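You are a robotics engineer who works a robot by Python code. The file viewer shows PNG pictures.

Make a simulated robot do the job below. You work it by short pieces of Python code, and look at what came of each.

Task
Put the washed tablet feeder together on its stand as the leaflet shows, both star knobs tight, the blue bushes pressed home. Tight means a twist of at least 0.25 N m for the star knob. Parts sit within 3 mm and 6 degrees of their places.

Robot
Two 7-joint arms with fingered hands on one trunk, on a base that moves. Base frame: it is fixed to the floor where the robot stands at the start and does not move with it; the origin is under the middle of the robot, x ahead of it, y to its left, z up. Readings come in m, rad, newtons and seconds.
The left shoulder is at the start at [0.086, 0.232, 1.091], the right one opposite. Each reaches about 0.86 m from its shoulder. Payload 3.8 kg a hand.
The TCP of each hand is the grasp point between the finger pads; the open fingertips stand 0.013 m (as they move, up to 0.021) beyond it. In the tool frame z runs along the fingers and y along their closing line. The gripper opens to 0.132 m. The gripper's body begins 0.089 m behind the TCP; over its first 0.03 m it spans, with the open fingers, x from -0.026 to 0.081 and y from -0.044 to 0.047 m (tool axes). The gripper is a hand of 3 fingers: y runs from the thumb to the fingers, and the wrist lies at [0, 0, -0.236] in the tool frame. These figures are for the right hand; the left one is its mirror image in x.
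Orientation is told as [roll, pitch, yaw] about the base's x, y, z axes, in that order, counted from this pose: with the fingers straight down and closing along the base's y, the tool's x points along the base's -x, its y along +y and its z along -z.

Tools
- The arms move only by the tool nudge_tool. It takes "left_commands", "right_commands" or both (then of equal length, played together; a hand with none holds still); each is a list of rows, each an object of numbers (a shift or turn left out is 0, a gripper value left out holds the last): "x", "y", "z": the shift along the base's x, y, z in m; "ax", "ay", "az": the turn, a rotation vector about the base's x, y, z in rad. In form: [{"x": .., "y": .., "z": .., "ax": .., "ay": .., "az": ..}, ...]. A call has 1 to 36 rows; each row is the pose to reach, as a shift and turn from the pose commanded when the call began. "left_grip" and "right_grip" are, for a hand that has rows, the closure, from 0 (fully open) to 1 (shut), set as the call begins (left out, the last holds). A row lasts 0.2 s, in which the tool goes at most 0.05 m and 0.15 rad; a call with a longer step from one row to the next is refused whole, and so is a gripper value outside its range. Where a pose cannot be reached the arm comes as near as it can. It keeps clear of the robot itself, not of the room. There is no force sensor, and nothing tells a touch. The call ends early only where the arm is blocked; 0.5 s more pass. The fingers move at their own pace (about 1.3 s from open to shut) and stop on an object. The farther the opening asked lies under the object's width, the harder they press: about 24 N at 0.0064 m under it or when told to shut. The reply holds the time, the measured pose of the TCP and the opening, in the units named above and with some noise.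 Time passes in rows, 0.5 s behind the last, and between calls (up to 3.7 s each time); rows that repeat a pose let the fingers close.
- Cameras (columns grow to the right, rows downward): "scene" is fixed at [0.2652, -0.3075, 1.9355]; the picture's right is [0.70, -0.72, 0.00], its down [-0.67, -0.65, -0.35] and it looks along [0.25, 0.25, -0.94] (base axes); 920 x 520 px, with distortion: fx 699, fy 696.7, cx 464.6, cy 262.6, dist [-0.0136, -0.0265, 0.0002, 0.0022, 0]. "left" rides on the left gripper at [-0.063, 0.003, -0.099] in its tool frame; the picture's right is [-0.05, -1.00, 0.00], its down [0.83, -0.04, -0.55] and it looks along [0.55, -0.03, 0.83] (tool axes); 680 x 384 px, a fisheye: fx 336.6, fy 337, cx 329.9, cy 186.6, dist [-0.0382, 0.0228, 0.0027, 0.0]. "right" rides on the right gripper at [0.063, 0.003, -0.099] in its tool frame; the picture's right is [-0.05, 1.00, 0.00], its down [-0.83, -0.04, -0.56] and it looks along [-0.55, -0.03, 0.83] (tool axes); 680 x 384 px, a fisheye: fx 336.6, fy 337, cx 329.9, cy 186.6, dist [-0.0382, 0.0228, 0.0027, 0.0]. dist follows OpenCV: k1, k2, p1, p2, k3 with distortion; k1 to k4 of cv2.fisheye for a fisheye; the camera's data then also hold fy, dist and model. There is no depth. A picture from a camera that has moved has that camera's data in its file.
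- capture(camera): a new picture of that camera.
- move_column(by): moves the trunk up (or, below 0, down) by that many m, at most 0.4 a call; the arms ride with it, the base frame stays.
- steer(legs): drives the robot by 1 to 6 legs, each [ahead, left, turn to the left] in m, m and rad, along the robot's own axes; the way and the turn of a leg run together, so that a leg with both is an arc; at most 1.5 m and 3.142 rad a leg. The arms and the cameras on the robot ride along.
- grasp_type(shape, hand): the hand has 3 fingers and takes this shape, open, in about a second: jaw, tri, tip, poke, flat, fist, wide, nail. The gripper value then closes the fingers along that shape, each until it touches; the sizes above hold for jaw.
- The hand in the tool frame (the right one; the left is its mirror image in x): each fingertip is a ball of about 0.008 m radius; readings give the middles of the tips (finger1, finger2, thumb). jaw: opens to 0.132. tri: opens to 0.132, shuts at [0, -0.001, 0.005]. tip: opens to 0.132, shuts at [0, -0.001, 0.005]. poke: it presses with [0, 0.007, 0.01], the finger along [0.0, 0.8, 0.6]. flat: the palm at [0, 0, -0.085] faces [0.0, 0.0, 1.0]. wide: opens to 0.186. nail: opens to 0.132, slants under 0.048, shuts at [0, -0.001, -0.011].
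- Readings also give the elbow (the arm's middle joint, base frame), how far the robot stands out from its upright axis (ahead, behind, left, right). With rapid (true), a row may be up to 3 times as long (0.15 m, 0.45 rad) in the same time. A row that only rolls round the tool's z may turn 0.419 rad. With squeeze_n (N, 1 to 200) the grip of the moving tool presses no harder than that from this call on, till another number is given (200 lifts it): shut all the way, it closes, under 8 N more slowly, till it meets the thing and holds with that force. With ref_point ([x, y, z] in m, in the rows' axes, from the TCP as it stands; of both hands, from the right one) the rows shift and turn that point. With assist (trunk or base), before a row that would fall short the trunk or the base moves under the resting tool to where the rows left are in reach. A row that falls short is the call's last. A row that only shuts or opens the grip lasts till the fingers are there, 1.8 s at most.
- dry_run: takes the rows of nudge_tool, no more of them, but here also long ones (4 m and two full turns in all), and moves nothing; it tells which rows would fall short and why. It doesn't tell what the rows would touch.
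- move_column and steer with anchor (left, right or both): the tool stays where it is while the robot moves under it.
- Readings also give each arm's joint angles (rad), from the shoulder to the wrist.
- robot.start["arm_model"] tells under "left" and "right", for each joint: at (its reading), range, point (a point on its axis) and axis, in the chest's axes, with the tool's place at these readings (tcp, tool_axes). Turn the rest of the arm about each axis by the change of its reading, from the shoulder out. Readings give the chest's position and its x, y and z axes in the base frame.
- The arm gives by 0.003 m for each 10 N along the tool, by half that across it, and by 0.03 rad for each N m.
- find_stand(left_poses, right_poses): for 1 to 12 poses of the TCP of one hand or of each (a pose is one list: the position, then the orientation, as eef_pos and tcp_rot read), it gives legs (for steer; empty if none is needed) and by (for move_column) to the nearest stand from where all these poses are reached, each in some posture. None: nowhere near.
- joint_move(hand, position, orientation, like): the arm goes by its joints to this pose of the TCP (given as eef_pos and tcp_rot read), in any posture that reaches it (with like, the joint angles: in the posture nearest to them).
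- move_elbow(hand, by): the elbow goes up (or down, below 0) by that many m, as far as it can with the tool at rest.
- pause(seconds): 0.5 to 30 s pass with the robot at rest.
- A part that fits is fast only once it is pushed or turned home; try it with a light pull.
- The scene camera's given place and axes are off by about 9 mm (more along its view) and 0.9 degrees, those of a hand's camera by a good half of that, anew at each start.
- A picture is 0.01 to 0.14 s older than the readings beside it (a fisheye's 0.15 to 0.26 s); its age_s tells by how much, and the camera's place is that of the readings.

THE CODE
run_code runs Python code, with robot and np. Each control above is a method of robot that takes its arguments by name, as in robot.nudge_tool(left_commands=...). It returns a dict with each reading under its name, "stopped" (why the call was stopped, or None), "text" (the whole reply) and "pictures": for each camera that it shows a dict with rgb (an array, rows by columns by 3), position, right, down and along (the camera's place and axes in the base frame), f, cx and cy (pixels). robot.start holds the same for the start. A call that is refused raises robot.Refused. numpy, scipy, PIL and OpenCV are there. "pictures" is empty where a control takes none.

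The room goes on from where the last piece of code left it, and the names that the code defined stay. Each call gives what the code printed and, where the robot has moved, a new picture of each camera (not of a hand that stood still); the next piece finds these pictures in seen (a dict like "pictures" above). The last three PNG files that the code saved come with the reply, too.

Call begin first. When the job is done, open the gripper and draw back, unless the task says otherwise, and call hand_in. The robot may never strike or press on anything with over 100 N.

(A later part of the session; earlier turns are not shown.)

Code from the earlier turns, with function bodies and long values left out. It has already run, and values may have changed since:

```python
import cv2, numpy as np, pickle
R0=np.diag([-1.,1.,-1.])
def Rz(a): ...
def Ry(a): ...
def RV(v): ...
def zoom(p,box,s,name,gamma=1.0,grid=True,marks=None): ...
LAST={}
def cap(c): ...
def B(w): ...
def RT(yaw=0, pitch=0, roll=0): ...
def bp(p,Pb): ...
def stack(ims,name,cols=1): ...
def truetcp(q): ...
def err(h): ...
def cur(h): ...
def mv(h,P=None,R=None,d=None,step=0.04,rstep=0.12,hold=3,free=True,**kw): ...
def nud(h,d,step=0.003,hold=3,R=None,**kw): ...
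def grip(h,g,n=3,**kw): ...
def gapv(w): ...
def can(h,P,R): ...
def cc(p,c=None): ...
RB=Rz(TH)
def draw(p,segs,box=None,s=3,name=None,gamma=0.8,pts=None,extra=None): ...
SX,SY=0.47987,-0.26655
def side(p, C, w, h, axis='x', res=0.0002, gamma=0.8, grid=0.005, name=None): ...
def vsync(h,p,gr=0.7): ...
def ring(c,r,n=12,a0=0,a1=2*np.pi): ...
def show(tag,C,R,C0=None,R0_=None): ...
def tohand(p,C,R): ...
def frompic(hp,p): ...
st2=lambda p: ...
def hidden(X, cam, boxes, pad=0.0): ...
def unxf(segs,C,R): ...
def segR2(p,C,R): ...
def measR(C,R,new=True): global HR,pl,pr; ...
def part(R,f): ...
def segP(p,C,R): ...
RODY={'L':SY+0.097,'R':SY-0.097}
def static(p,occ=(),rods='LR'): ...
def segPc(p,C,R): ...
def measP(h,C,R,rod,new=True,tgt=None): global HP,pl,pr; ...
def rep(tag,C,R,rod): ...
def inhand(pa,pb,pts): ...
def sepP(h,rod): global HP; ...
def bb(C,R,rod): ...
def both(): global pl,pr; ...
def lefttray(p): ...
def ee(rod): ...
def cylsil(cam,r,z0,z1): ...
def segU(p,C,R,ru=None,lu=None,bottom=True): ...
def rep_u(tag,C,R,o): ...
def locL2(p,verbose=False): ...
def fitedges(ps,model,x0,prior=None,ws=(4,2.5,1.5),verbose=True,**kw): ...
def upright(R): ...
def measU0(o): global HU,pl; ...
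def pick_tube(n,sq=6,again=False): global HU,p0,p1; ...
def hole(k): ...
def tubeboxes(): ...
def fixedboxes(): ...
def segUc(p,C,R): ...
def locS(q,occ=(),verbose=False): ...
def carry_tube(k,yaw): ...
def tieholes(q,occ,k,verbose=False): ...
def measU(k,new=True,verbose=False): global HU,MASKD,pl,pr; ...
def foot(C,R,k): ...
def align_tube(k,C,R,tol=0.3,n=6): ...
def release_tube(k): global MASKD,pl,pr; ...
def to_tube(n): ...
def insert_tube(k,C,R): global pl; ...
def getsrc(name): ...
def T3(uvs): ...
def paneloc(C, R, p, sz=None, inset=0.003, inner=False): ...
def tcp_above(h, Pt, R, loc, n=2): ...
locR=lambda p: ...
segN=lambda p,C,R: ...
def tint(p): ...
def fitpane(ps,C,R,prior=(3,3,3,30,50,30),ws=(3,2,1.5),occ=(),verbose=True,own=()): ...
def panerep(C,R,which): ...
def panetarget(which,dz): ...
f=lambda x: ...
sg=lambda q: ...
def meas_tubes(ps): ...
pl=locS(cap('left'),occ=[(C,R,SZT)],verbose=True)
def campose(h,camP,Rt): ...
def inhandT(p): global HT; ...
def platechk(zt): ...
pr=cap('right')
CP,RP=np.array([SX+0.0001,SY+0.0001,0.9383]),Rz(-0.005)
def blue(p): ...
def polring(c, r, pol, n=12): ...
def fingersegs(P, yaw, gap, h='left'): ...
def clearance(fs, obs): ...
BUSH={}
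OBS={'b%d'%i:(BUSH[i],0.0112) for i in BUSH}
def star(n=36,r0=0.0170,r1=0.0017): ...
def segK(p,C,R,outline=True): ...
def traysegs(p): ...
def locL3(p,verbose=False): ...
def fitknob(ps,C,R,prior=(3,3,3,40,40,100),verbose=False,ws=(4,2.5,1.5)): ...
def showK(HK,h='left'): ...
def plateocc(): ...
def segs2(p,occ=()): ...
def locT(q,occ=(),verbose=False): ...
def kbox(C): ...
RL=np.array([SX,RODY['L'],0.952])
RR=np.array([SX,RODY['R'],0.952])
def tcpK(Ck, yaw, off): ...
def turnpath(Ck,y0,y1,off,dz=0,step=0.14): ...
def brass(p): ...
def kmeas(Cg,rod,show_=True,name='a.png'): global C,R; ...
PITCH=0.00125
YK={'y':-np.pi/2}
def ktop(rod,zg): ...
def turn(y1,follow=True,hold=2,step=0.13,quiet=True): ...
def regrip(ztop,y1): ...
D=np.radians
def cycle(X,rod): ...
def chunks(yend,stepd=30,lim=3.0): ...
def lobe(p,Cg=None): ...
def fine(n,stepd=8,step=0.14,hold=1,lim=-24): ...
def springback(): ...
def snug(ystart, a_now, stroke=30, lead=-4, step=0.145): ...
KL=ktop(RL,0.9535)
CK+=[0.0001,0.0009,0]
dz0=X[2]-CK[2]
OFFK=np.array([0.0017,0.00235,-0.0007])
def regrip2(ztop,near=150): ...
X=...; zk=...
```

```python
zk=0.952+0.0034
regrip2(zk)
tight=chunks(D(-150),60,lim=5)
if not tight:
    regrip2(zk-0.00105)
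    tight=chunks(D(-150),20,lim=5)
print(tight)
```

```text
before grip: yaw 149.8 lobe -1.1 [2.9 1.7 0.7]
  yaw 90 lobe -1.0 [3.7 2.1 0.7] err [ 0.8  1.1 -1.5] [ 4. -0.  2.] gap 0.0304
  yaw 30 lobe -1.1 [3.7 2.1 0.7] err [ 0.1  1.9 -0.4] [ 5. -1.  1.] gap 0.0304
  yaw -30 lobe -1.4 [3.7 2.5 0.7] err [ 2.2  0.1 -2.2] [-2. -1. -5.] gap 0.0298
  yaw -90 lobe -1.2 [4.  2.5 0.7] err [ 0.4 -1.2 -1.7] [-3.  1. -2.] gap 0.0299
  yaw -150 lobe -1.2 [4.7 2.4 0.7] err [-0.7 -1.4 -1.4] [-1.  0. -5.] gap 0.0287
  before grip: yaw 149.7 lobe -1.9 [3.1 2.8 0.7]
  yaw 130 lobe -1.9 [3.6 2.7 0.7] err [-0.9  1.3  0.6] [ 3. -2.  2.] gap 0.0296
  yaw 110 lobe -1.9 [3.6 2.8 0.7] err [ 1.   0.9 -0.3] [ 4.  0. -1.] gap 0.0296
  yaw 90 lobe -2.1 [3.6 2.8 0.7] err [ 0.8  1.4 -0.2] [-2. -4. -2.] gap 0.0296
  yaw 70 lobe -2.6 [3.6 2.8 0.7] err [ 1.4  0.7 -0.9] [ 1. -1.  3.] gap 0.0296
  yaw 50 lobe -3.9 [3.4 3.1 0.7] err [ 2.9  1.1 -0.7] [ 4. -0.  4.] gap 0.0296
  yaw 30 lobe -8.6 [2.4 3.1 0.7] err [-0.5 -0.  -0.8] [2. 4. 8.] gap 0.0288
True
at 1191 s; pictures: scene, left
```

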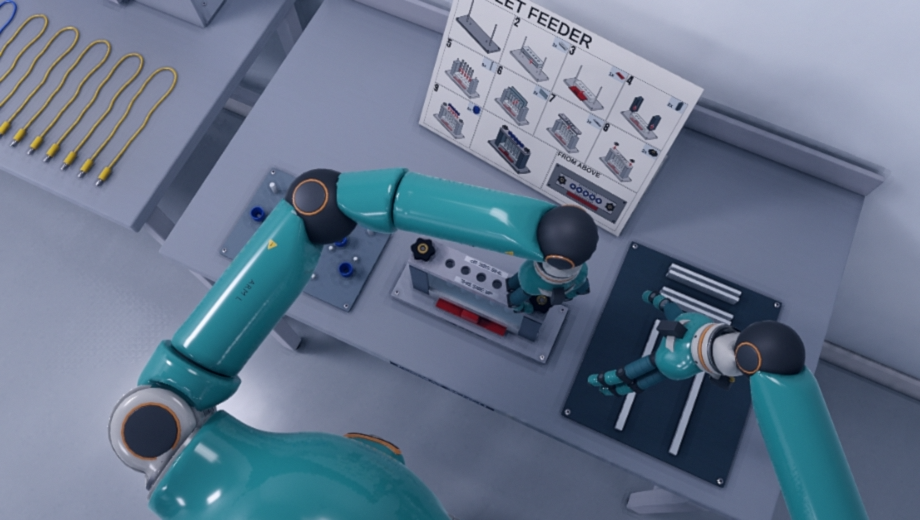

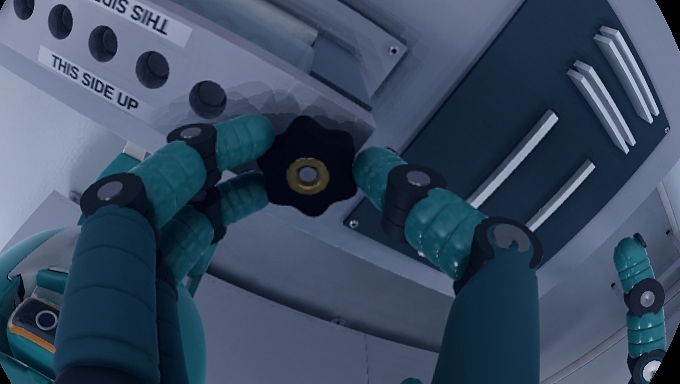

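```python
fine(13,8,lim=-22.5)
a1=springback()
```

```text
yaw 22 lobe -13.9 abs 35.6 [0.9 2.8 0.7] err [ 0.4 -0.4 -1.2] [0. 2. 6.] gap 0.0288 [22.9, 23.1, -21.8]
  yaw 14 lobe -14.9 abs 28.6 [0.7 2.9 0.7] err [ 0.4 -0.2 -1.2] [0. 2. 4.] gap 0.0295 [22.9, 23.1, -21.8]
  yaw 6 lobe -15.4 abs 21.1 [0.6 2.9 0.7] err [-1.1 -0.5  0.3] [-3. -0.  8.] gap 0.0296 [22.9, 23.1, -22.1]
  yaw -2 lobe -17.5 abs 15.2 [0.2 3.1 0.7] err [-1.2  0.5  0.6] [0. 2. 7.] gap 0.0296 [24.0, 23.1, -22.1]
  yaw -10 lobe -17.5 abs 7.2 [0.1 3.2 0.7] err [-1.3  0.9  0.6] [-2.  0. 12.] gap 0.0296 [24.0, 23.1, -22.1]
  yaw -18 lobe -19.4 abs 1.1 [0.  3.3 0.7] err [-2.8  0.3 -1.1] [ 5.  4. 16.] gap 0.0296 [24.0, 21.2, -22.1]
  yaw -26 lobe -20.7 abs 54.4 [-0.2  3.3  0.7] err [-2.3  1.4 -0.8] [ 5.  1. 10.] gap 0.0297 [24.0, 21.2, -22.1]
  yaw -34 lobe -21.7 abs 47.5 [-0.4  3.4  0.7] err [-2.2  1.6 -0.7] [ 1.  0. 14.] gap 0.0297 [24.2, 21.2, -22.1]
  yaw -42 lobe -22.8 abs 40.5 [-0.3  3.4  0.7] err [-1.9  2.  -0.7] [ 1. -2. 14.] gap 0.0297 [24.2, 21.2, -22.1]
loaded [-1.9  2.  -0.7] [ 2.2 -0.6 14.1] free [ 0.4 -0.1  0.2] [-2.6 -4.4 -1.9] joints [  0.  -2.   0.  -3.  -2.  -4. -20.] vision [ 2.5  1.9 16.9] lobe -22.9 -24.7
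twist N m ~ 0.53
at 1198 s; pictures: scene, left
```

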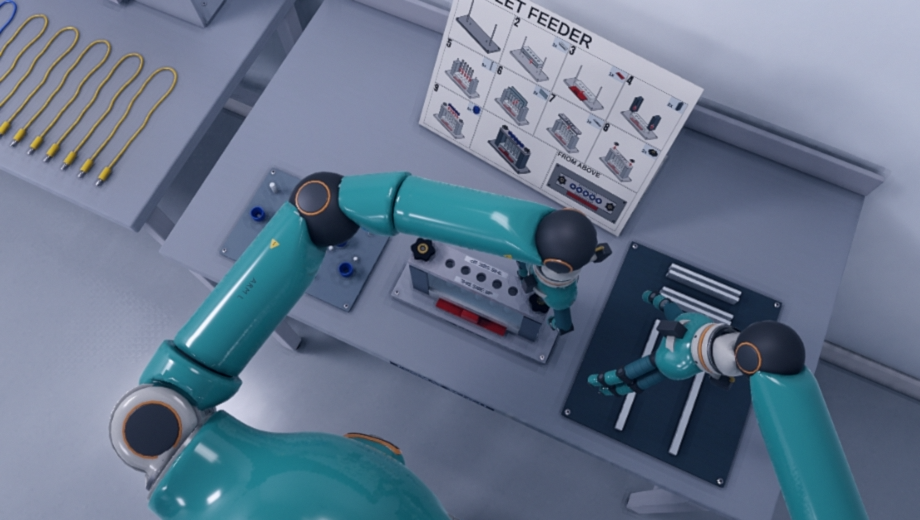

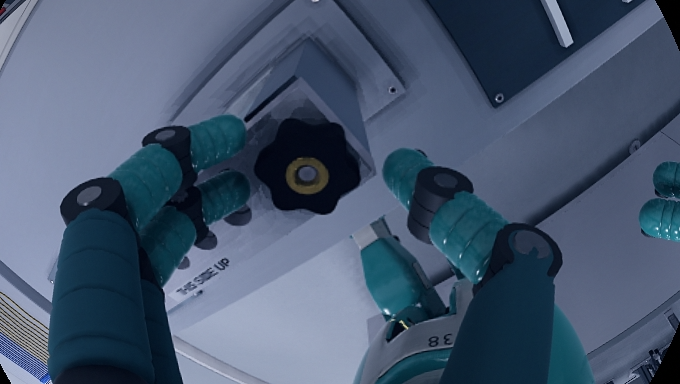

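```python
nud('left',(0,0,35),step=0.008,hold=0)
mv('left',(None,None,1.0),hold=0)
CK=np.array([SX-0.0004,RODY['L']+0.0001,0.952+0.0021+0.0014])
mv('left',*tcpK(CK+[0,0,0.04],D(41),OFFK),step=0.03)
KR=ktop(RR,0.954); print('knob R top',((KR-RR)*1000).round(2),ktop.n)
mv('left',*tcpK(CK+[0,0,0.018],D(41),OFFK),step=0.01)
q=locT(cap('left'),[kbox(KL)],True); vsync('left',q); YK['y']=D(41)
mv('left',*tcpK(CK,D(41),OFFK),step=0.005,free=False)
a,hk=lobe(cap('left')); print('lobe',round(a,1),'abs',round((41-a)%60,1),(hk[0]*1000).round(1))
grip('left',1.0,n=4,squeeze_n=200,quiet=True)
fine(4,6,lim=-20)
a1=springback()
```

```text
left cmd [ 479.3 -366.1  989.4] err [-0.6 -0.4  0.9] [-4. -6. -2.] gap 0.049 t 1199.4
left cmd [ 479.  -366.   999.9] err [-1.7  0.4 -0.3] [-4. -6. -2.] gap 0.049 t 1200.0
left cmd [ 482.2 -170.1  994.8] err [-0.6  0.2 -0.1] [-4. -3. -0.] gap 0.049 t 1203.3
knob R top [-0.22 -0.    2.56] 18
left cmd [ 482.3 -170.1  973. ] err [0.1 0.2 1. ] [-4. -3. -0.] gap 0.049 t 1204.6
loc 651 n 212 3 [ 0.6  0.1  0.4 -1.1 -1.2  0.1] med px 0.14
  vision TCP [ 483.2 -170.7  973.9] cmd off [ 0.8 -0.6  0.9] [-4.8  0.4  0.7]
left cmd [ 482.3 -170.1  954.8] err [-1.5  1.1 -0.9] [ 4.  2. -1.] gap 0.049 t 1206.1
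lobe -4.3 abs 45.3 [2.  2.1 0.7]
  yaw 35 lobe -8.0 abs 43.0 [2.2 2.  0.7] err [-1.9  1.1 -1.3] [5. 3. 1.] gap 0.0314 [22.3, 22.6, -22.6]
  yaw 29 lobe -13.7 abs 42.7 [1.1 1.9 0.7] err [-1.6  1.1 -0.9] [3. 4. 3.] gap 0.0312 [22.3, 21.0, -22.6]
  yaw 23 lobe -20.8 abs 43.8 [-0.3  2.1  0.7] err [-2.4 -0.6 -2.4] [ 2.  3. 10.] gap 0.0313 [23.7, 21.0, -22.6]
loaded [-2.3 -0.7 -2.4] [2.  3.  9.8] free [-0.9  0.8 -1.7] [ 3.5 -0.7 -1.2] joints [ -2.   2.   0.  -2.  -3.  -1. -15.] vision [ 1.8  3.5 11.5] lobe -20.9 -21.9
twist N m ~ 0.37
at 1212 s; pictures: scene, left
```

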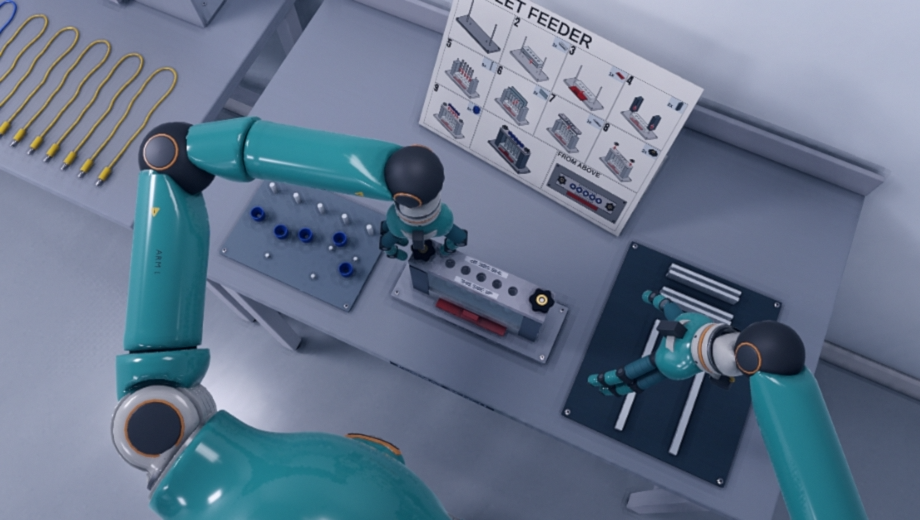

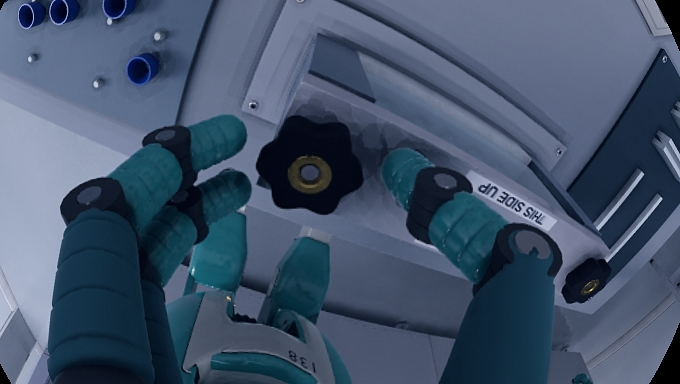

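```python
nud('left',(0,0,35),step=0.008,hold=0)
mv('left',(None,None,1.01),hold=0)
KL[:2]=RL[:2]; KR[:2]=RR[:2]
ob=dict(OBS); ob.update({'tp%d'%i:(np.array([0.517,-0.0427+0.048*i,0.836]),0.0035) for i in range(5)})
for i in range(5):
    k='b%d'%i; o={a:b for a,b in ob.items() if a!=k}
    print(k,[(yd,float(clearance(fingersegs(BUSH[i]-RB.T@RT(D(yd))@np.array([0,0.0021,0])+[0,0,0.0002],D(yd),0.026),o)[0])) for yd in(0,30,60,75,90,105,120,150)]); ob.pop(k)
mv('left',(0.44,-0.04,0.98),RT(np.pi/2))
Rs=RB@Rz(np.pi/2)@Ry(0.75)@R0
print(can('left',(0.40,-0.02,0.87),Rs))
mv('left',(0.40,0.0,0.93),Rs,grip=0.0); mv('left',(0.40,-0.005,0.865),Rs,step=0.02)
q=locL3(cap('left'),True); uv=bp(q,BUSH[0])[0].astype(int)
zoom(q,(uv[0]-45,uv[1]-65,uv[0]+45,uv[1]+25),9,'a.png',gamma=0.6)
side(q,BUSH[0]-[0,0,0.011],0.04,0.035,'y',res=0.00005,name='b.png',grid=0.002)
```

```text
left cmd [ 482.  -170.9  989.7] err [-1.   0.7 -0.3] [ 4. -1. -1.] gap 0.0484 t 1213.7
left cmd [ 481.5 -171.  1009.8] err [-2.1 -0.3 -0.8] [ 2. -0. -2.] gap 0.0484 t 1214.3
b0 [(0, 14.3), (30, 11.2), (60, 0.2), (75, -3.1), (90, -3.2), (105, -0.3), (120, 4.9), (150, 8.7)]
b1 [(0, 1.9), (30, -2.1), (60, 1.5), (75, -0.6), (90, -4.1), (105, -9.1), (120, -2.1), (150, 9.0)]
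b2 [(0, -2.7), (30, -2.1), (60, -0.5), (75, 4.8), (90, 4.5), (105, 8.2), (120, 11.6), (150, 10.5)]
b3 [(0, 2.8), (30, 8.6), (60, 8.6), (75, 5.3), (90, 2.4), (105, 0.5), (120, 0.0), (150, 3.5)]
b4 [(0, 10.6), (30, 11.3), (60, 11.3), (75, 8.1), (90, 4.4), (105, 8.0), (120, 11.4), (150, 11.6)]
left cmd [439.8 -39.8 979.7] err [-0.9  0.9 -1.6] [ 2. -0. -2.] gap 0.0484 t 1217.0
True
left cmd [399.8  -0.1 929.8] err [-1.1 -0.3 -1.1] [ 1. -4. -5.] gap 0.132 t 1219.1
left cmd [400.   -5.2 864.8] err [-0.1 -0.8 -0.9] [ 1. -4. -5.] gap 0.132 t 1220.6
loc 658 n 52 4 [-0.4 -0.1  1.6  0.8 -1.2  1.1] med px 0.25
at 1221 s; pictures: scene, left, a.png, b.png
```

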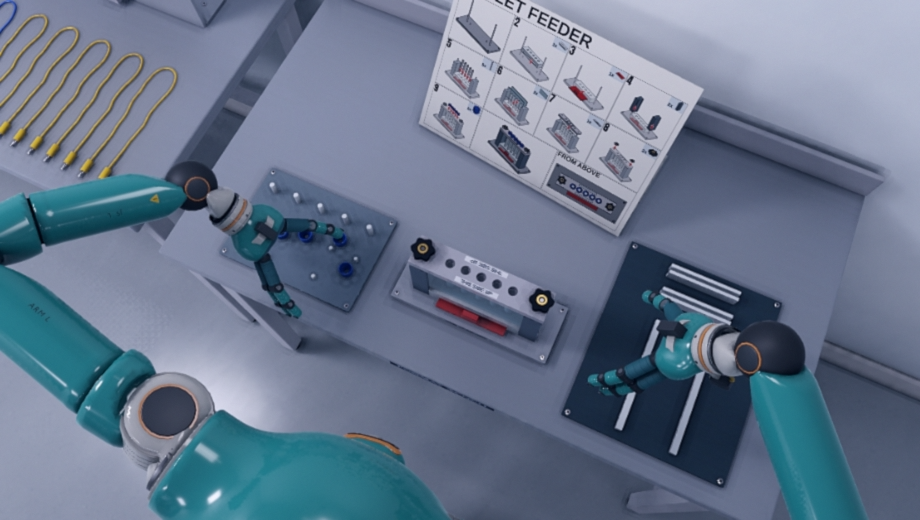

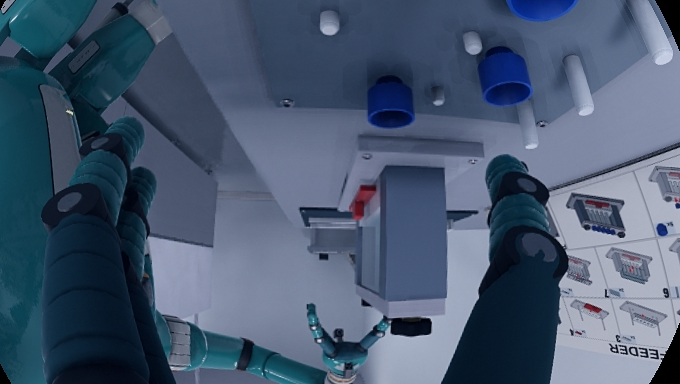

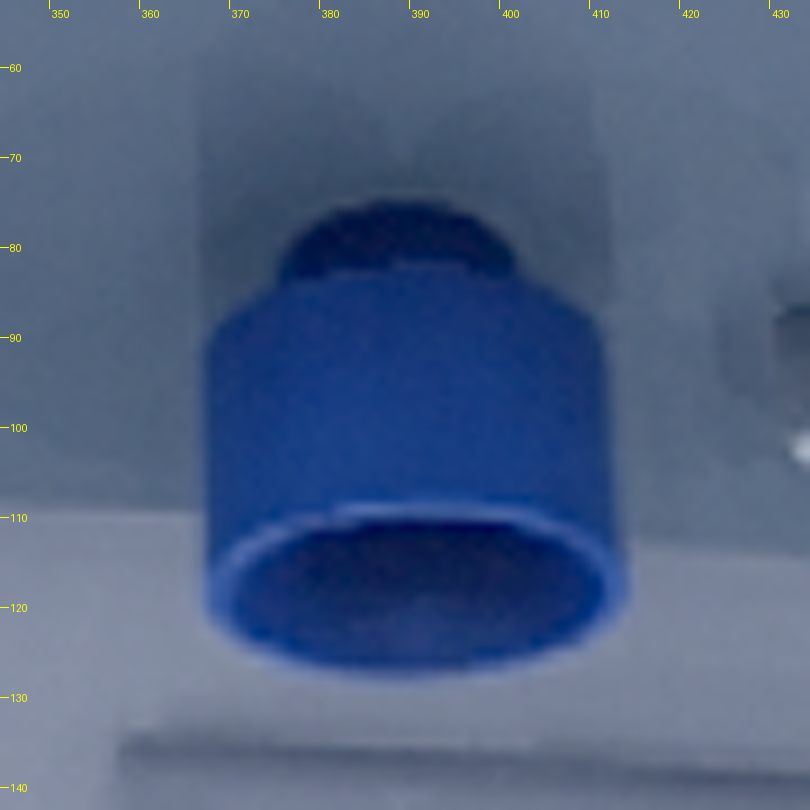

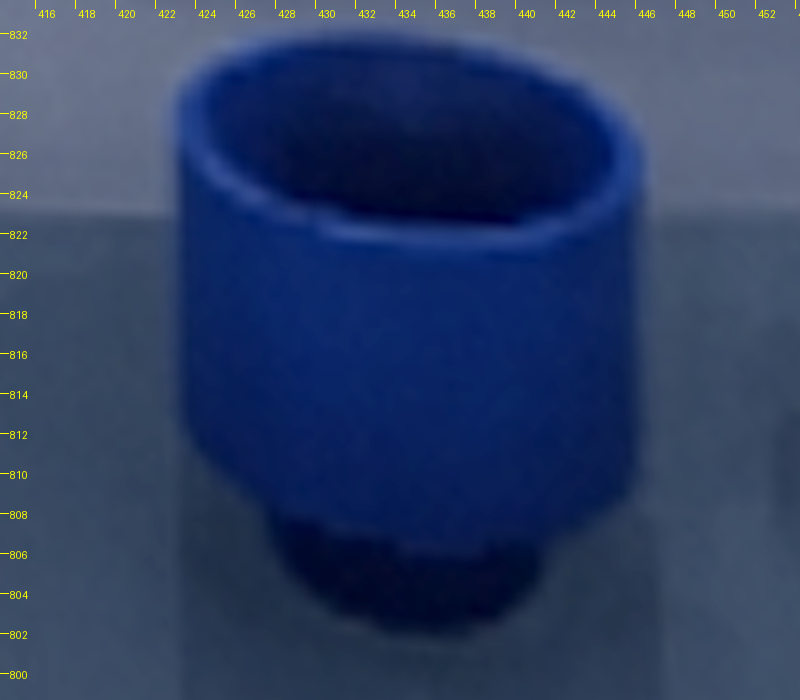

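```python
code='''
BR,BH,BS,BL=0.0112,0.0148,0.0070,0.0211
def bluepic(p):
    im=p['rgb'].astype(float)+4; t=(im[...,2]-im[...,1])/(im[...,2]+im[...,1]); q=dict(cc(p))
    g=np.clip((t-0.12)*700+30,0,200).astype(np.uint8); q['rgb']=np.dstack([g]*3); q['kind']='blue'; q['id']=(p['id'],'b'); return q
def tealmask(p,k=7):
    im=p['rgb'].astype(float); return cv2.dilate(((im[...,1]>1.5*im[...,0]+4)&(im[...,1]>0.8*im[...,2])).astype(np.uint8),np.ones((k,k),np.uint8))
def bushloc(C,R,p,kind,spigot=True,lower=True):
    cam=R.T@(B(cc(p)['position'])-C); ac=np.arctan2(cam[1],cam[0]); dist=np.hypot(cam[0],cam[1]); out=[]
    def arc(z,r,a0,a1,n,pol):
        for a,b in ring((0,0,z),r,n,a0,a1):
            m=(a+b)/2; m[2]=0; out.append((a,b,m/np.linalg.norm(m),pol))
    if kind!='blue':
        arc(0,0.01022,0,2*np.pi,16,1); return out
    al=np.arccos(min(BR/dist,0.999))
    arc(0,BR,ac+al,ac+2*np.pi-al,10,-1)
    for s in(1,-1):
        d=np.array([np.cos(ac+s*al),np.sin(ac+s*al),0])
        for z0,z1 in((0.001,0.005),(0.005,0.0095),(0.0095,BH-0.0008)): out.append((d*BR-[0,0,z0],d*BR-[0,0,z1],d,-1))
    if lower:
        def hid(X): # hidden by the cup?
            t=(-BH-X[2])/(cam[2]-X[2]); Y=X+t*(cam-X); return np.hypot(Y[0],Y[1])<BR+0.0005
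        def onspigot(X): # is the spigot behind this point of the cup's lower edge?
            d=X-cam
            for z in np.linspace(-BL,-BH,6):
                Y=cam+d*(z-cam[2])/d[2]
                if np.hypot(Y[0],Y[1])<BS+0.0008: return True
            return False
        for a,b in ring((0,0,-BH),BR,10,ac-al,ac+al):
            m=(a+b)/2
            if not(spigot and onspigot(m)): m[2]=0; out.append((a,b,m/np.linalg.norm(m),-1))
        if spigot:
            al2=np.arccos(BS/dist)
            for a,b in ring((0,0,-BL),BS,8,ac-al2,ac+al2):
                m=(a+b)/2
                if not hid(a) and not hid(b): m[2]=0; out.append((a,b,m/np.linalg.norm(m),-1))
    return out
def fitbush(ps,C,R=np.eye(3),prior=(2,2,2,50,50,0.01),ws=(3,2,1.5),verbose=False,occ=(),spigot=True,lower=True,others=()):
    qs=[]; loc={}
    for p in ps:
        tm=tealmask(p); cam=B(cc(p)['position'])
        for q,kind in((bluepic(p),'blue'),(dict(cc(p)),'rim')):
            if kind=='rim':
                if np.linalg.norm(cam-C)>0.17: continue
                q['rgb']=np.dstack([(p['rgb'][...,0]*0.5+p['rgb'][...,1]*0.5).astype(np.uint8)]*3)
            L=[]
            for a,b,d,pol in bushloc(C,R,p,kind,spigot,lower):
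                X=C+np.array([a,b,(a+b)/2])@R.T; uv=bp(p,X)
                if not all(0<=u<680 and 0<=v<384 and not tm[int(v),int(u)] for u,v in uv): continue
                if len(occ) and hidden(X,cam,list(occ),0.0005).any(): continue
                bad=False
                for o in (others if kind=='blue' else ()):
                    Z=np.array(o)-np.outer(np.linspace(0,BH,5),[0,0,1]); u=X[2]-cam; u/=np.linalg.norm(u); w=Z-cam
                    if np.linalg.norm(w-np.outer(w@u,u),axis=1).min()<BR+0.0012: bad=True
                if not bad: L.append((a,b,d,pol))
            if L: qs.append(q); loc[q['id']]=L
    def m(x,p):
        C1=C+x[:3]/1000; R1=RV(x[3:]/1000)@R
        return [(C1+R1@a,C1+R1@b,(R1@d,pol)) for a,b,d,pol in loc[p['id']]]
    x=fitedges(qs,m,np.zeros(6),prior=prior,ws=ws,mask=False,thr=1.5,sp=2.5,verbose=verbose)
    fitbush.qs=qs; fitbush.E=fitedges.E
    return C+x[:3]/1000,RV(x[3:]/1000)@R
def drawbush(p,C,R,s=6,pad=14):
    sg=[(C+R@a,C+R@b) for k in('blue','rim') for a,b,d,pol in bushloc(C,R,p,k)]
    uv=np.vstack([bp(p,np.array(g)) for g in sg]); box=(max(int(uv[:,0].min())-pad,0),max(int(uv[:,1].min())-pad,0),int(uv[:,0].max())+pad,int(uv[:,1].max())+pad)
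    pts=sum([E for q,E in zip(fitbush.qs,fitbush.E) if q['id'] in(p['id'],(p['id'],'b'))],[])
    return draw(p,sg,box=box,s=s,gamma=0.6,pts=pts)
'''
open('lib29.py','w').write(code); exec(code)
C,R=fitbush([q],BUSH[0],verbose=True); show('b0',C,R); im1=drawbush(q,C,R,8)
OFFB=np.array([0.0015,0.0042,0])
def overbush(i,yd):
    Rr=RT(D(yd)); Pg=BUSH[i]-RB.T@Rr@OFFB+[0,0,0.0002]
    mv('left',Pg+[0,0,0.07],Rr,grip=gapv(0.027),quiet=True)
    p=tcp_above('left',Pg+[0,0,0.022],Rr,lambda q:locL3(q,True),n=2)
    return Pg,Rr,p
mv('left',(0.41,-0.02,0.93),RT(np.pi/2))
Pg,Rr,p=overbush(0,150)
C,R=fitbush([p],BUSH[0],verbose=True); show('b0',C,R)
stack([im1,drawbush(p,C,R,6)],'a.png',2)
```

```text
fit [ 0.07  0.59  0.51 -8.34 -1.67  0.  ] sd [0.1  0.37 0.19 4.97 6.   0.01] n 79 med px 0.23
b0 [434.27 -38.82 827.69] rot [-8.3 -1.7  0. ]
left cmd [410.3 -19.8 930.4] err [1.3 0.9 2. ] [4. 1. 0.] gap 0.132 t 1222.7
loc 659 n 98 4 [ 0.1 -1.   0.5 -0.  -1.7  1.3] med px 0.23
  vision TCP [432.4 -35.  849.4] cmd off [-2.   0.3 -0.2] [-4.8 -1.9  0.1]
loc 660 n 100 4 [-0.8  0.1  0.6  0.1 -1.7  1.7] med px 0.19
  vision TCP [436.5 -34.5 849.5] cmd off [1.5 0.5 0.1] [-0.2  1.3  0.1]
fit [-0.86  0.72  2.98  2.17 -1.48  0.  ] sd [0.1  0.08 0.27 5.11 5.08 0.01] n 98 med px 0.28
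b0 [433.35 -38.68 830.16] rot [ 2.2 -1.5  0. ]
at 1228 s; pictures: scene, left, a.png
```

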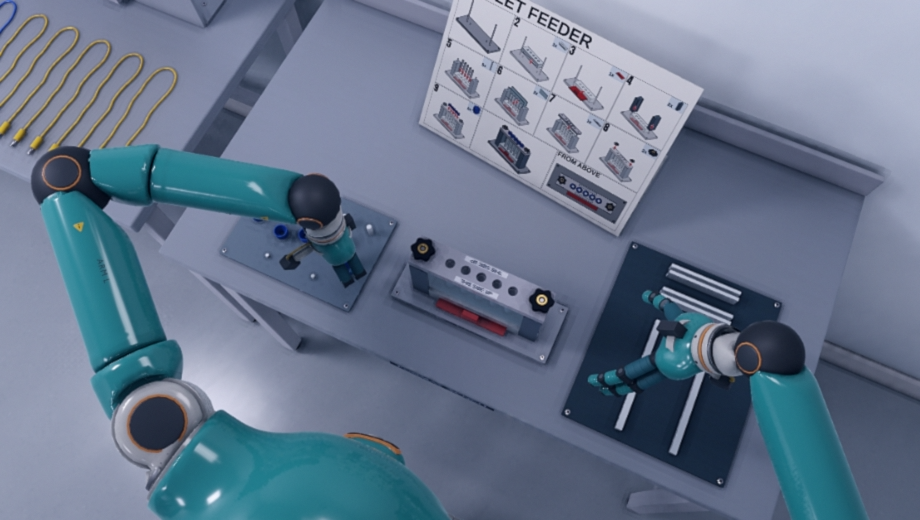

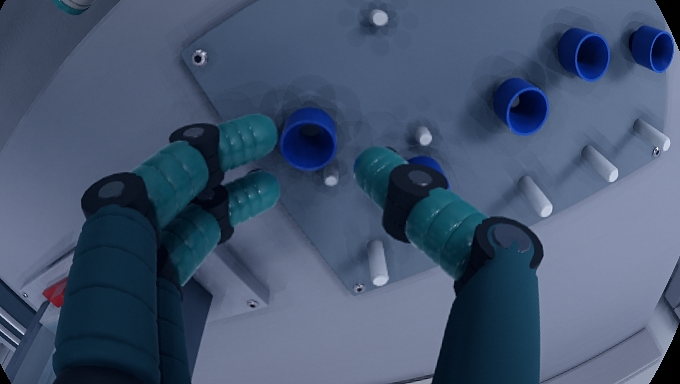

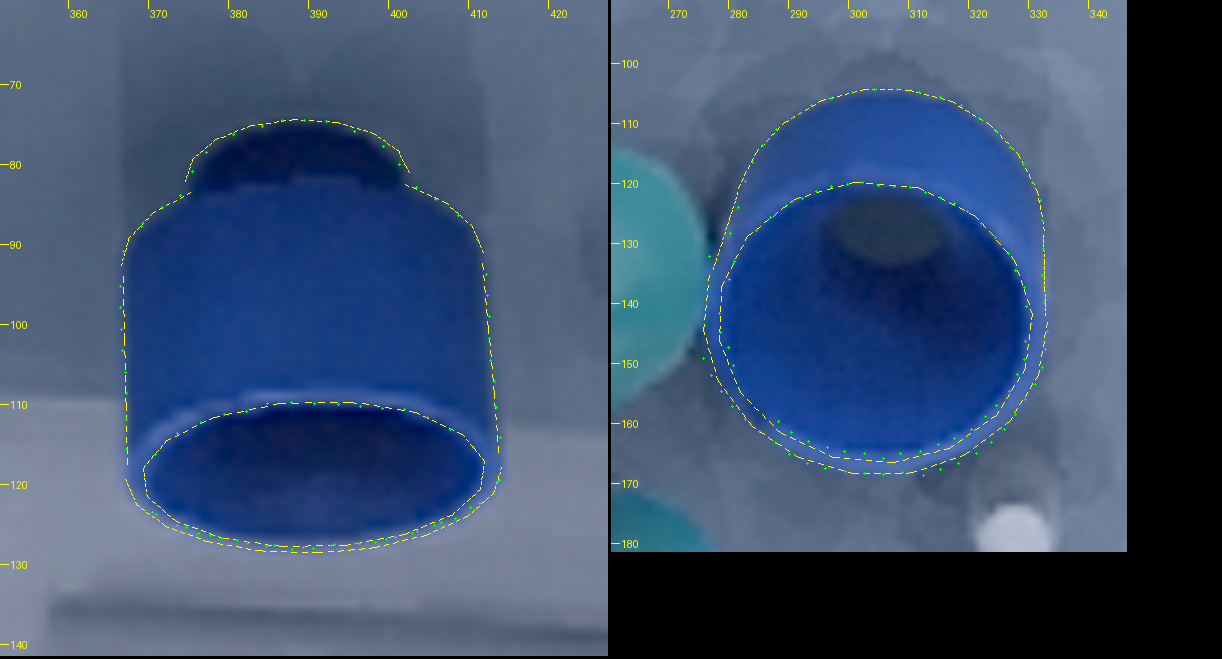

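```python
BR=0.01147; BS=0.0069
code='''
def showB(hb): print('  bush in hand',(hb[0]*1000).round(2),'axis',(hb[1][:2,2]*1000).round(0))
def pickbush(i,Pg,Rr,sq=7):
    global HB
    mv('left',Pg+[0,0,0.008],Rr,step=0.007,free=False,quiet=True)
    p=locL3(cap('left')); vsync('left',p)
    mv('left',Pg,Rr,step=0.004,free=False,quiet=True)
    p0=locL3(cap('left')); t,Rt=truetcp(cc(p0)); d=t-Pg; print('  tcp off',(d*1000).round(1))
    if np.linalg.norm(d[:2])>0.0007:
        nud('left',np.r_[-d[:2]*800,0],quiet=True); p0=locL3(cap('left')); t,Rt=truetcp(cc(p0)); print('  tcp off',((t-Pg)*1000).round(1))
    C0=BUSH.pop(i); OBS.pop('b%d'%i)
    grip('left',1.0,n=7,squeeze_n=sq)
    p1=cap('left'); p1['dc']=p0['dc'].copy(); C,R=fitbush([p1],C0,prior=(2,2,0.2,60,60,0.01),ws=(5,3,1.5)); HB=tohand(p1,C,R); showB(HB); show('  moved',C,R,C0)
    nud('left',(0,0,8),step=0.002,hold=0,quiet=True); nud('left',(0,0,24),step=0.006,quiet=True)
    p2=cap('left'); p2['dc']=p0['dc'].copy(); C,R=fitbush([p2],*frompic(HB,p2),prior=(2,2,0.2,60,60,0.01),ws=(4,2.5,1.5),verbose=True); HB=tohand(p2,C,R); showB(HB)
    print(np.round(np.array(LAST['left_fingertips'])*1000,1).tolist())
    return drawbush(p2,C,R,6)
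'''
open('lib30.py','w').write(code); exec(code)
pickbush(0,Pg,Rr).save('a.png')
```

```text
vision TCP [435.5 -36.  834.6] cmd off [ 0.5 -1.  -0.7] [3.1 0.4 0.9]
  tcp off [-0.8  0.8 -0.1]
  tcp off [0.7 0.3 0. ]
left cmd [435.7 -35.6 827.4] err [ 0.2  1.8 -0.1] [2. 2. 3.] gap 0.0139 t 1233.4
  bush in hand [-0.41  3.18  0.02] axis [-29.  33.]
  moved [-0.39  2.21  0.18] rot [ 17.2 -40.1   0. ]
fit [  0.06   0.02  -0.03 -12.45  10.76  -0.  ] sd [0.09 0.06 0.15 4.7  6.74 0.01] n 81 med px 0.23
  bush in hand [-0.37  3.13  0.05] axis [-26.  16.]
[[-12.5, 16.0, 5.2], [11.6, 12.5, 5.2], [-0.3, -15.6, 4.1]]
at 1236 s; pictures: scene, left, a.png
```

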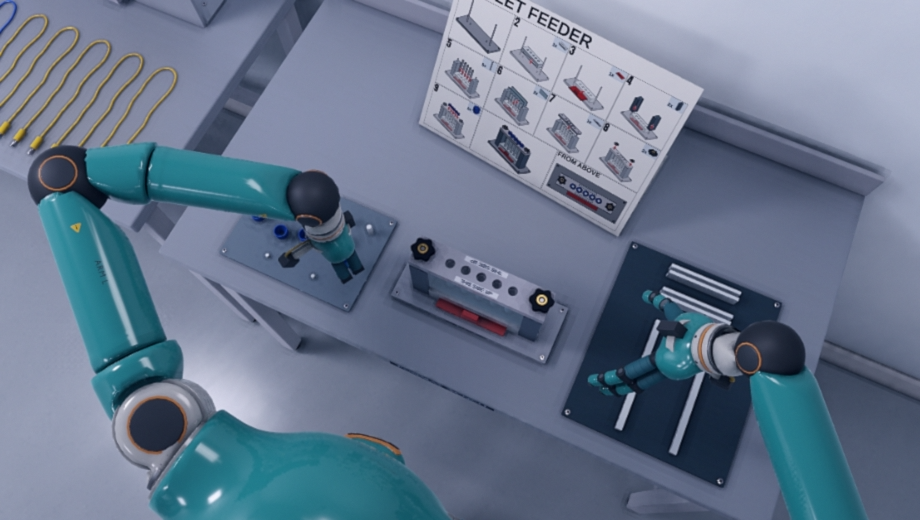

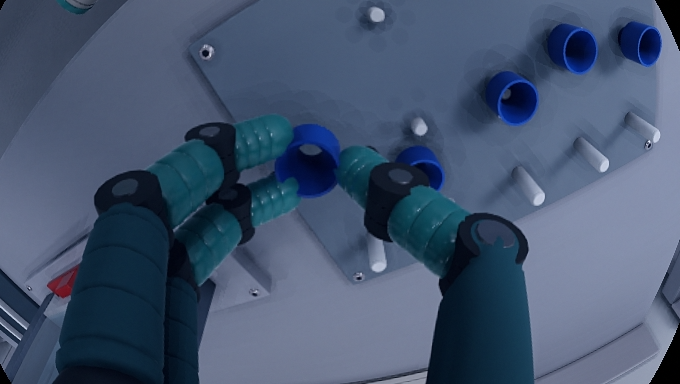

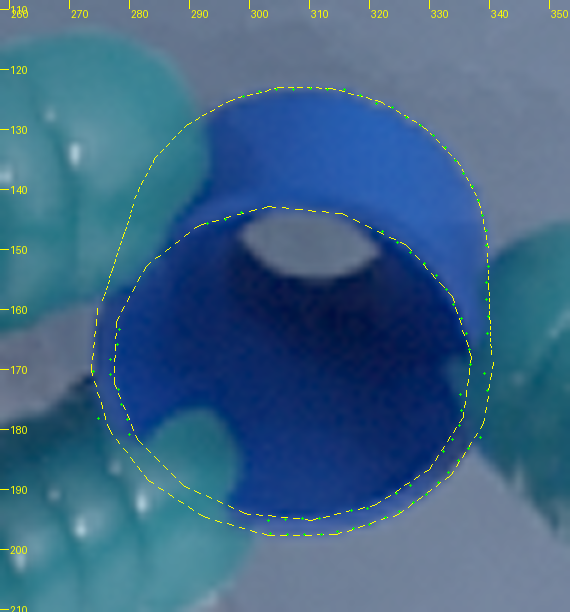

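```python
code='''
def holeT(k): return CP+RP@np.array([0,0.026*(k-2),0])
SEATED={}
def occT(): return [kbox(KL),kbox(KR)]+[(c,np.eye(3),(0.023,0.023,0.016)) for c in SEATED.values()]
def measB(Cg,name='a.png',spigot=True,lower=True,own=True):
    global HB
    both(); bb=(np.array(Cg),np.eye(3),(0.024,0.024,0.021)); locT(pl,occT()+[bb]); locT(pr,occT()+[bb])
    C,R=frompic(HB,pl) if own else (np.array(Cg),np.eye(3))
    C,R=fitbush([pl,pr],C,R,prior=(2,2,2,60,60,0.01),ws=(4,2.5,1.5),spigot=spigot,lower=lower,others=list(SEATED.values()),occ=[kbox(KR)])
    if own: HB=tohand(pl,C,R)
    if name: stack([drawbush(pl,C,R,5),drawbush(pr,C,R,9,pad=20)],name,2)
    return C,R
def repB(C,R,k):
    f=C-R[:,2]*BL; h=holeT(k); print('  top',((C-h)*1000).round(2),'foot',((f-h)*1000).round(2),'tilt',(R[:2,2]*1000).round(0),'in hand',(HB[0]*1000).round(1),'cmd z',round(cur('left')[0][2]*1000,1))
    return f-h
def watch(k):
    mv('right',(0.505,holeT(k)[1]-0.135,0.995),RB@Rz(1.72)@Ry(-0.55)@R0,quiet=True)
'''
open('lib31.py','w').write(code); exec(code)
YB=D(102)
grip('left',1.0,n=3,squeeze_n=4.5)
mv('left',(None,None,1.0),step=0.03)
watch(4)
Ct=holeT(4)+[0,0,BL+0.006]
Rb=RB.T@RT(YB); Pt=Ct-Rb@HB[0]
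mv('left',(Pt[0],Pt[1],1.0),RT(YB),step=0.03); mv('left',Pt,RT(YB),step=0.01)
C,R=measB(Ct); d=repB(C,R,4)
```

```text
left cmd [435.7 -35.6 859.4] err [-0.6  1.   0. ] [2. 2. 3.] gap 0.0139 t 1236.9
left cmd [ 435.6  -35.5 1000.1] err [-0.2  0.4  0.5] [2. 2. 1.] gap 0.0142 t 1238.7
left cmd [ 483.5 -213.7 1000.1] err [0.6 2.3 0.4] [-0.  2.  1.] gap 0.0143 t 1242.4
left cmd [ 483.6 -213.9  965.6] err [1.  1.1 0.7] [-3.  3.  2.] gap 0.0141 t 1243.9
  top [ 1.97  1.68 28.83] foot [1.84 0.25 7.78] tilt [ 6. 68.] in hand [-0.6  3.  -1. ] cmd z 965.6
at 1244 s; pictures: scene, right, left, a.png
```

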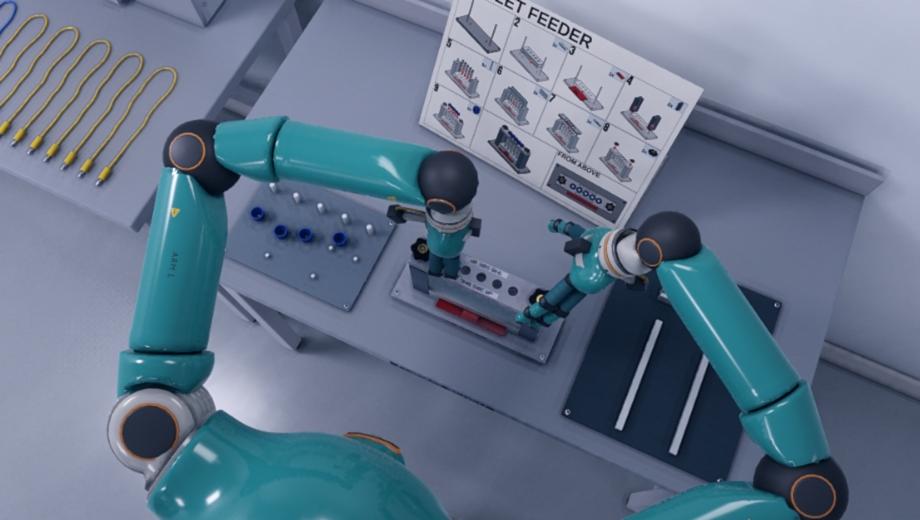

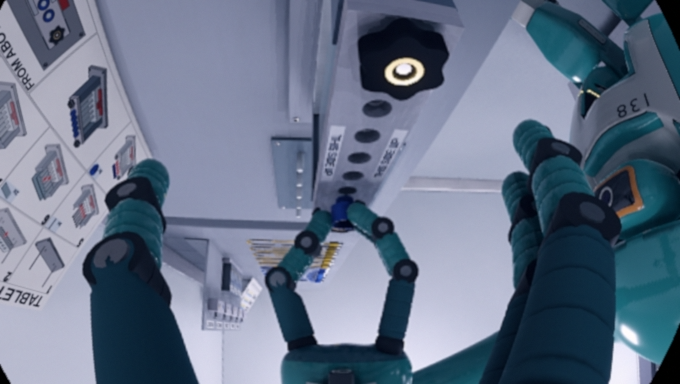

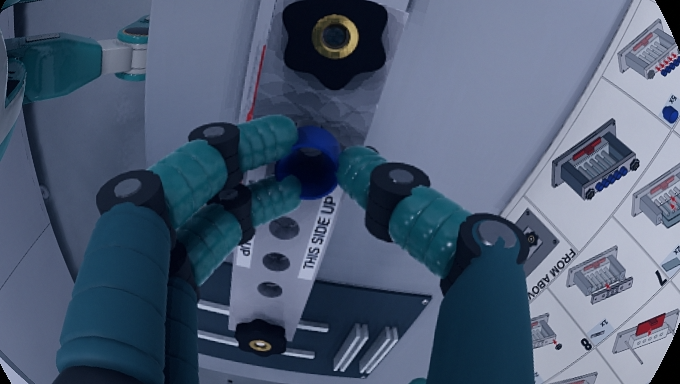

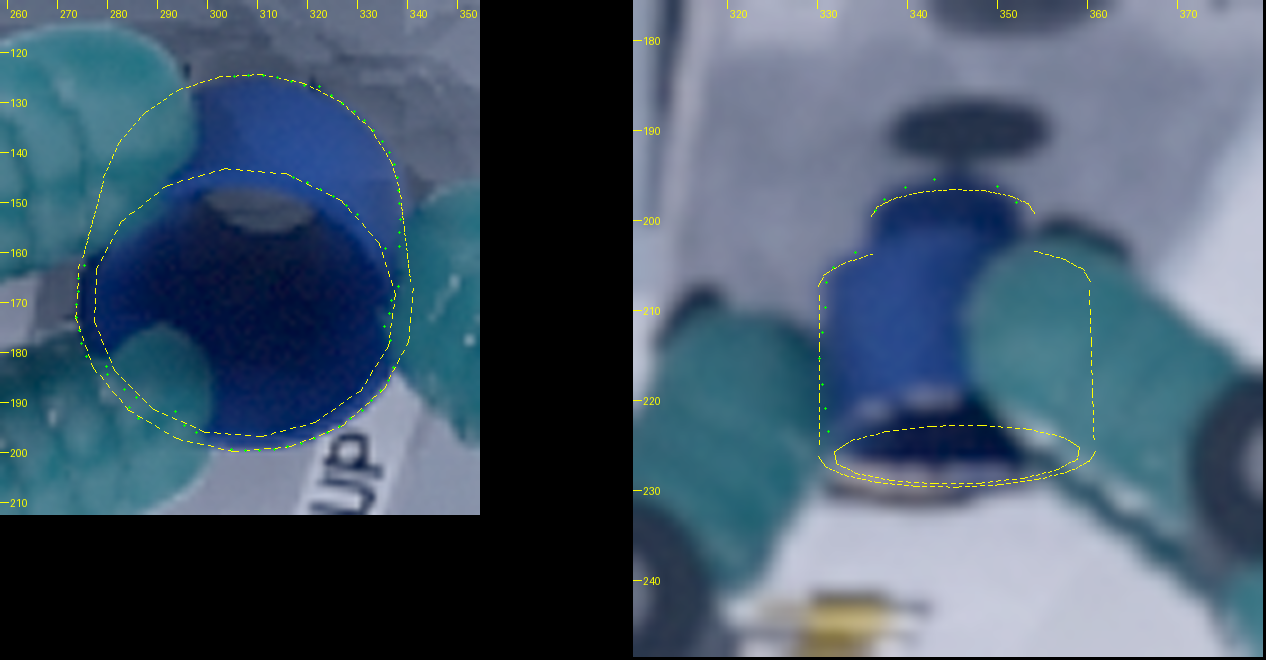

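```python
code='''
def measB(Cg,name='a.png',spigot=True,lower=True,own=True,zin=0.0):
    global HB
    both(); bb=(np.array(Cg),np.eye(3),(0.024,0.024,0.021)); locT(pl,occT()+[bb]); locT(pr,occT()+[bb])
    if own:
        C,R=frompic((np.r_[HB[0][:2]+[(zin-HB[0][2])*0.63,0],zin],HB[1]),pl); R=upright(R) if False else R; pz=0.12
    else: C,R,pz=np.array(Cg),np.eye(3),2
    C,R=fitbush([pl,pr],C,R,prior=(2,2,pz,25,25,0.01),ws=(3,2,1.5),spigot=spigot,lower=lower,others=list(SEATED.values()),occ=[kbox(KR)])
    if own: HB=tohand(pl,C,R)
    if name: stack([drawbush(pl,C,R,5),drawbush(pr,C,R,9,pad=20)],name,2)
    return C,R
'''
open('lib32.py','w').write(code); exec(code)
HB=(HB[0],np.diag([1.,-1,-1]))
nud('left',(-1.9,-0.5,-4.5))
C,R=measB(holeT(4)+[0,0,BL+0.002]); d=repB(C,R,4); print(np.round(np.array(LAST['left_fingertips'])*1000,1).tolist())
```

```text
left cmd [ 481.7 -214.4  961.1] err [ 0.6 -0.6 -0.6] [-2.  3.  2.] gap 0.0137 t 1245.0
  top [-0.83 -1.59 23.22] foot [-0.48 -1.3   2.13] tilt [-17. -14.] in hand [ 0.7  3.4 -0.1] cmd z 961.1
[[-11.8, 14.4, 5.0], [11.4, 12.2, 4.9], [-0.1, -14.7, 4.7]]
at 1245 s; pictures: scene, left, a.png
```

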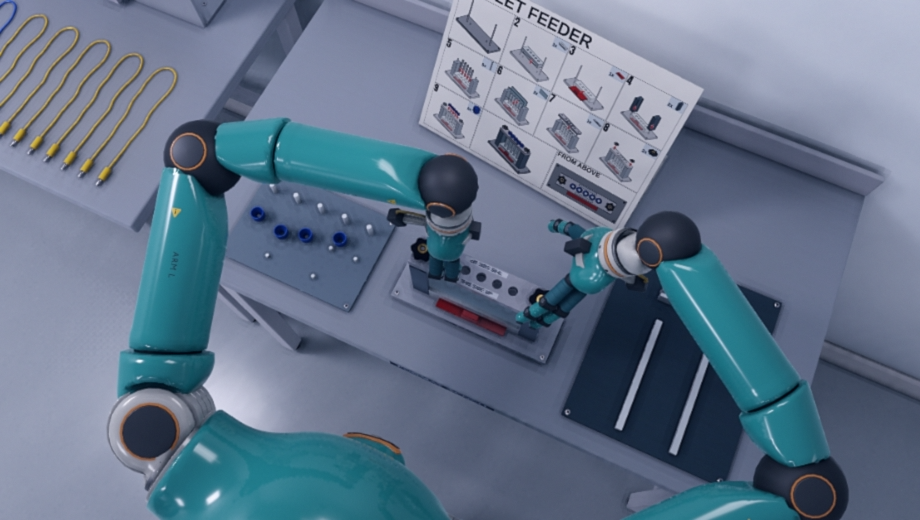

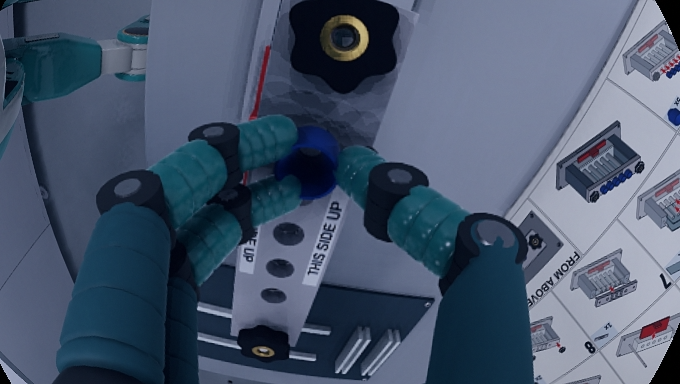

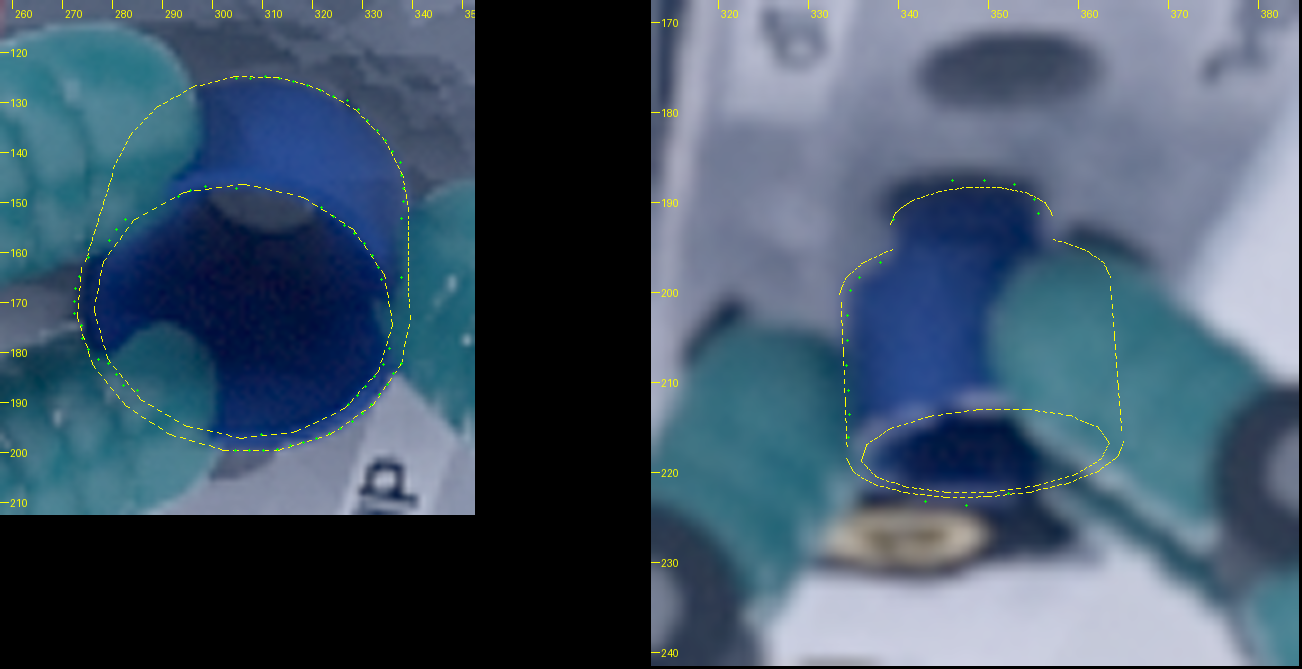

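```python
nud('left',(0.35,1.1,-0.5))
C,R=measB(holeT(4)+[0,0,BL+0.0015],name='b.png'); d=repB(C,R,4)
if np.linalg.norm(d[:2])<0.0009:
    nud('left',(0,0,-4),step=0.001)
    C,R=measB(holeT(4)+[0,0,BL-0.002],spigot=False); d=repB(C,R,4)
```

```text
left cmd [ 482.  -213.3  960.6] err [-0.8 -1.3  1.3] [-2.  3.  2.] gap 0.0137 t 1245.9
  top [-1.43 -0.58 23.16] foot [-0.95 -0.35  2.07] tilt [-22. -11.] in hand [ 0.6  3.5 -0.1] cmd z 960.6
at 1246 s; pictures: scene, b.png
```

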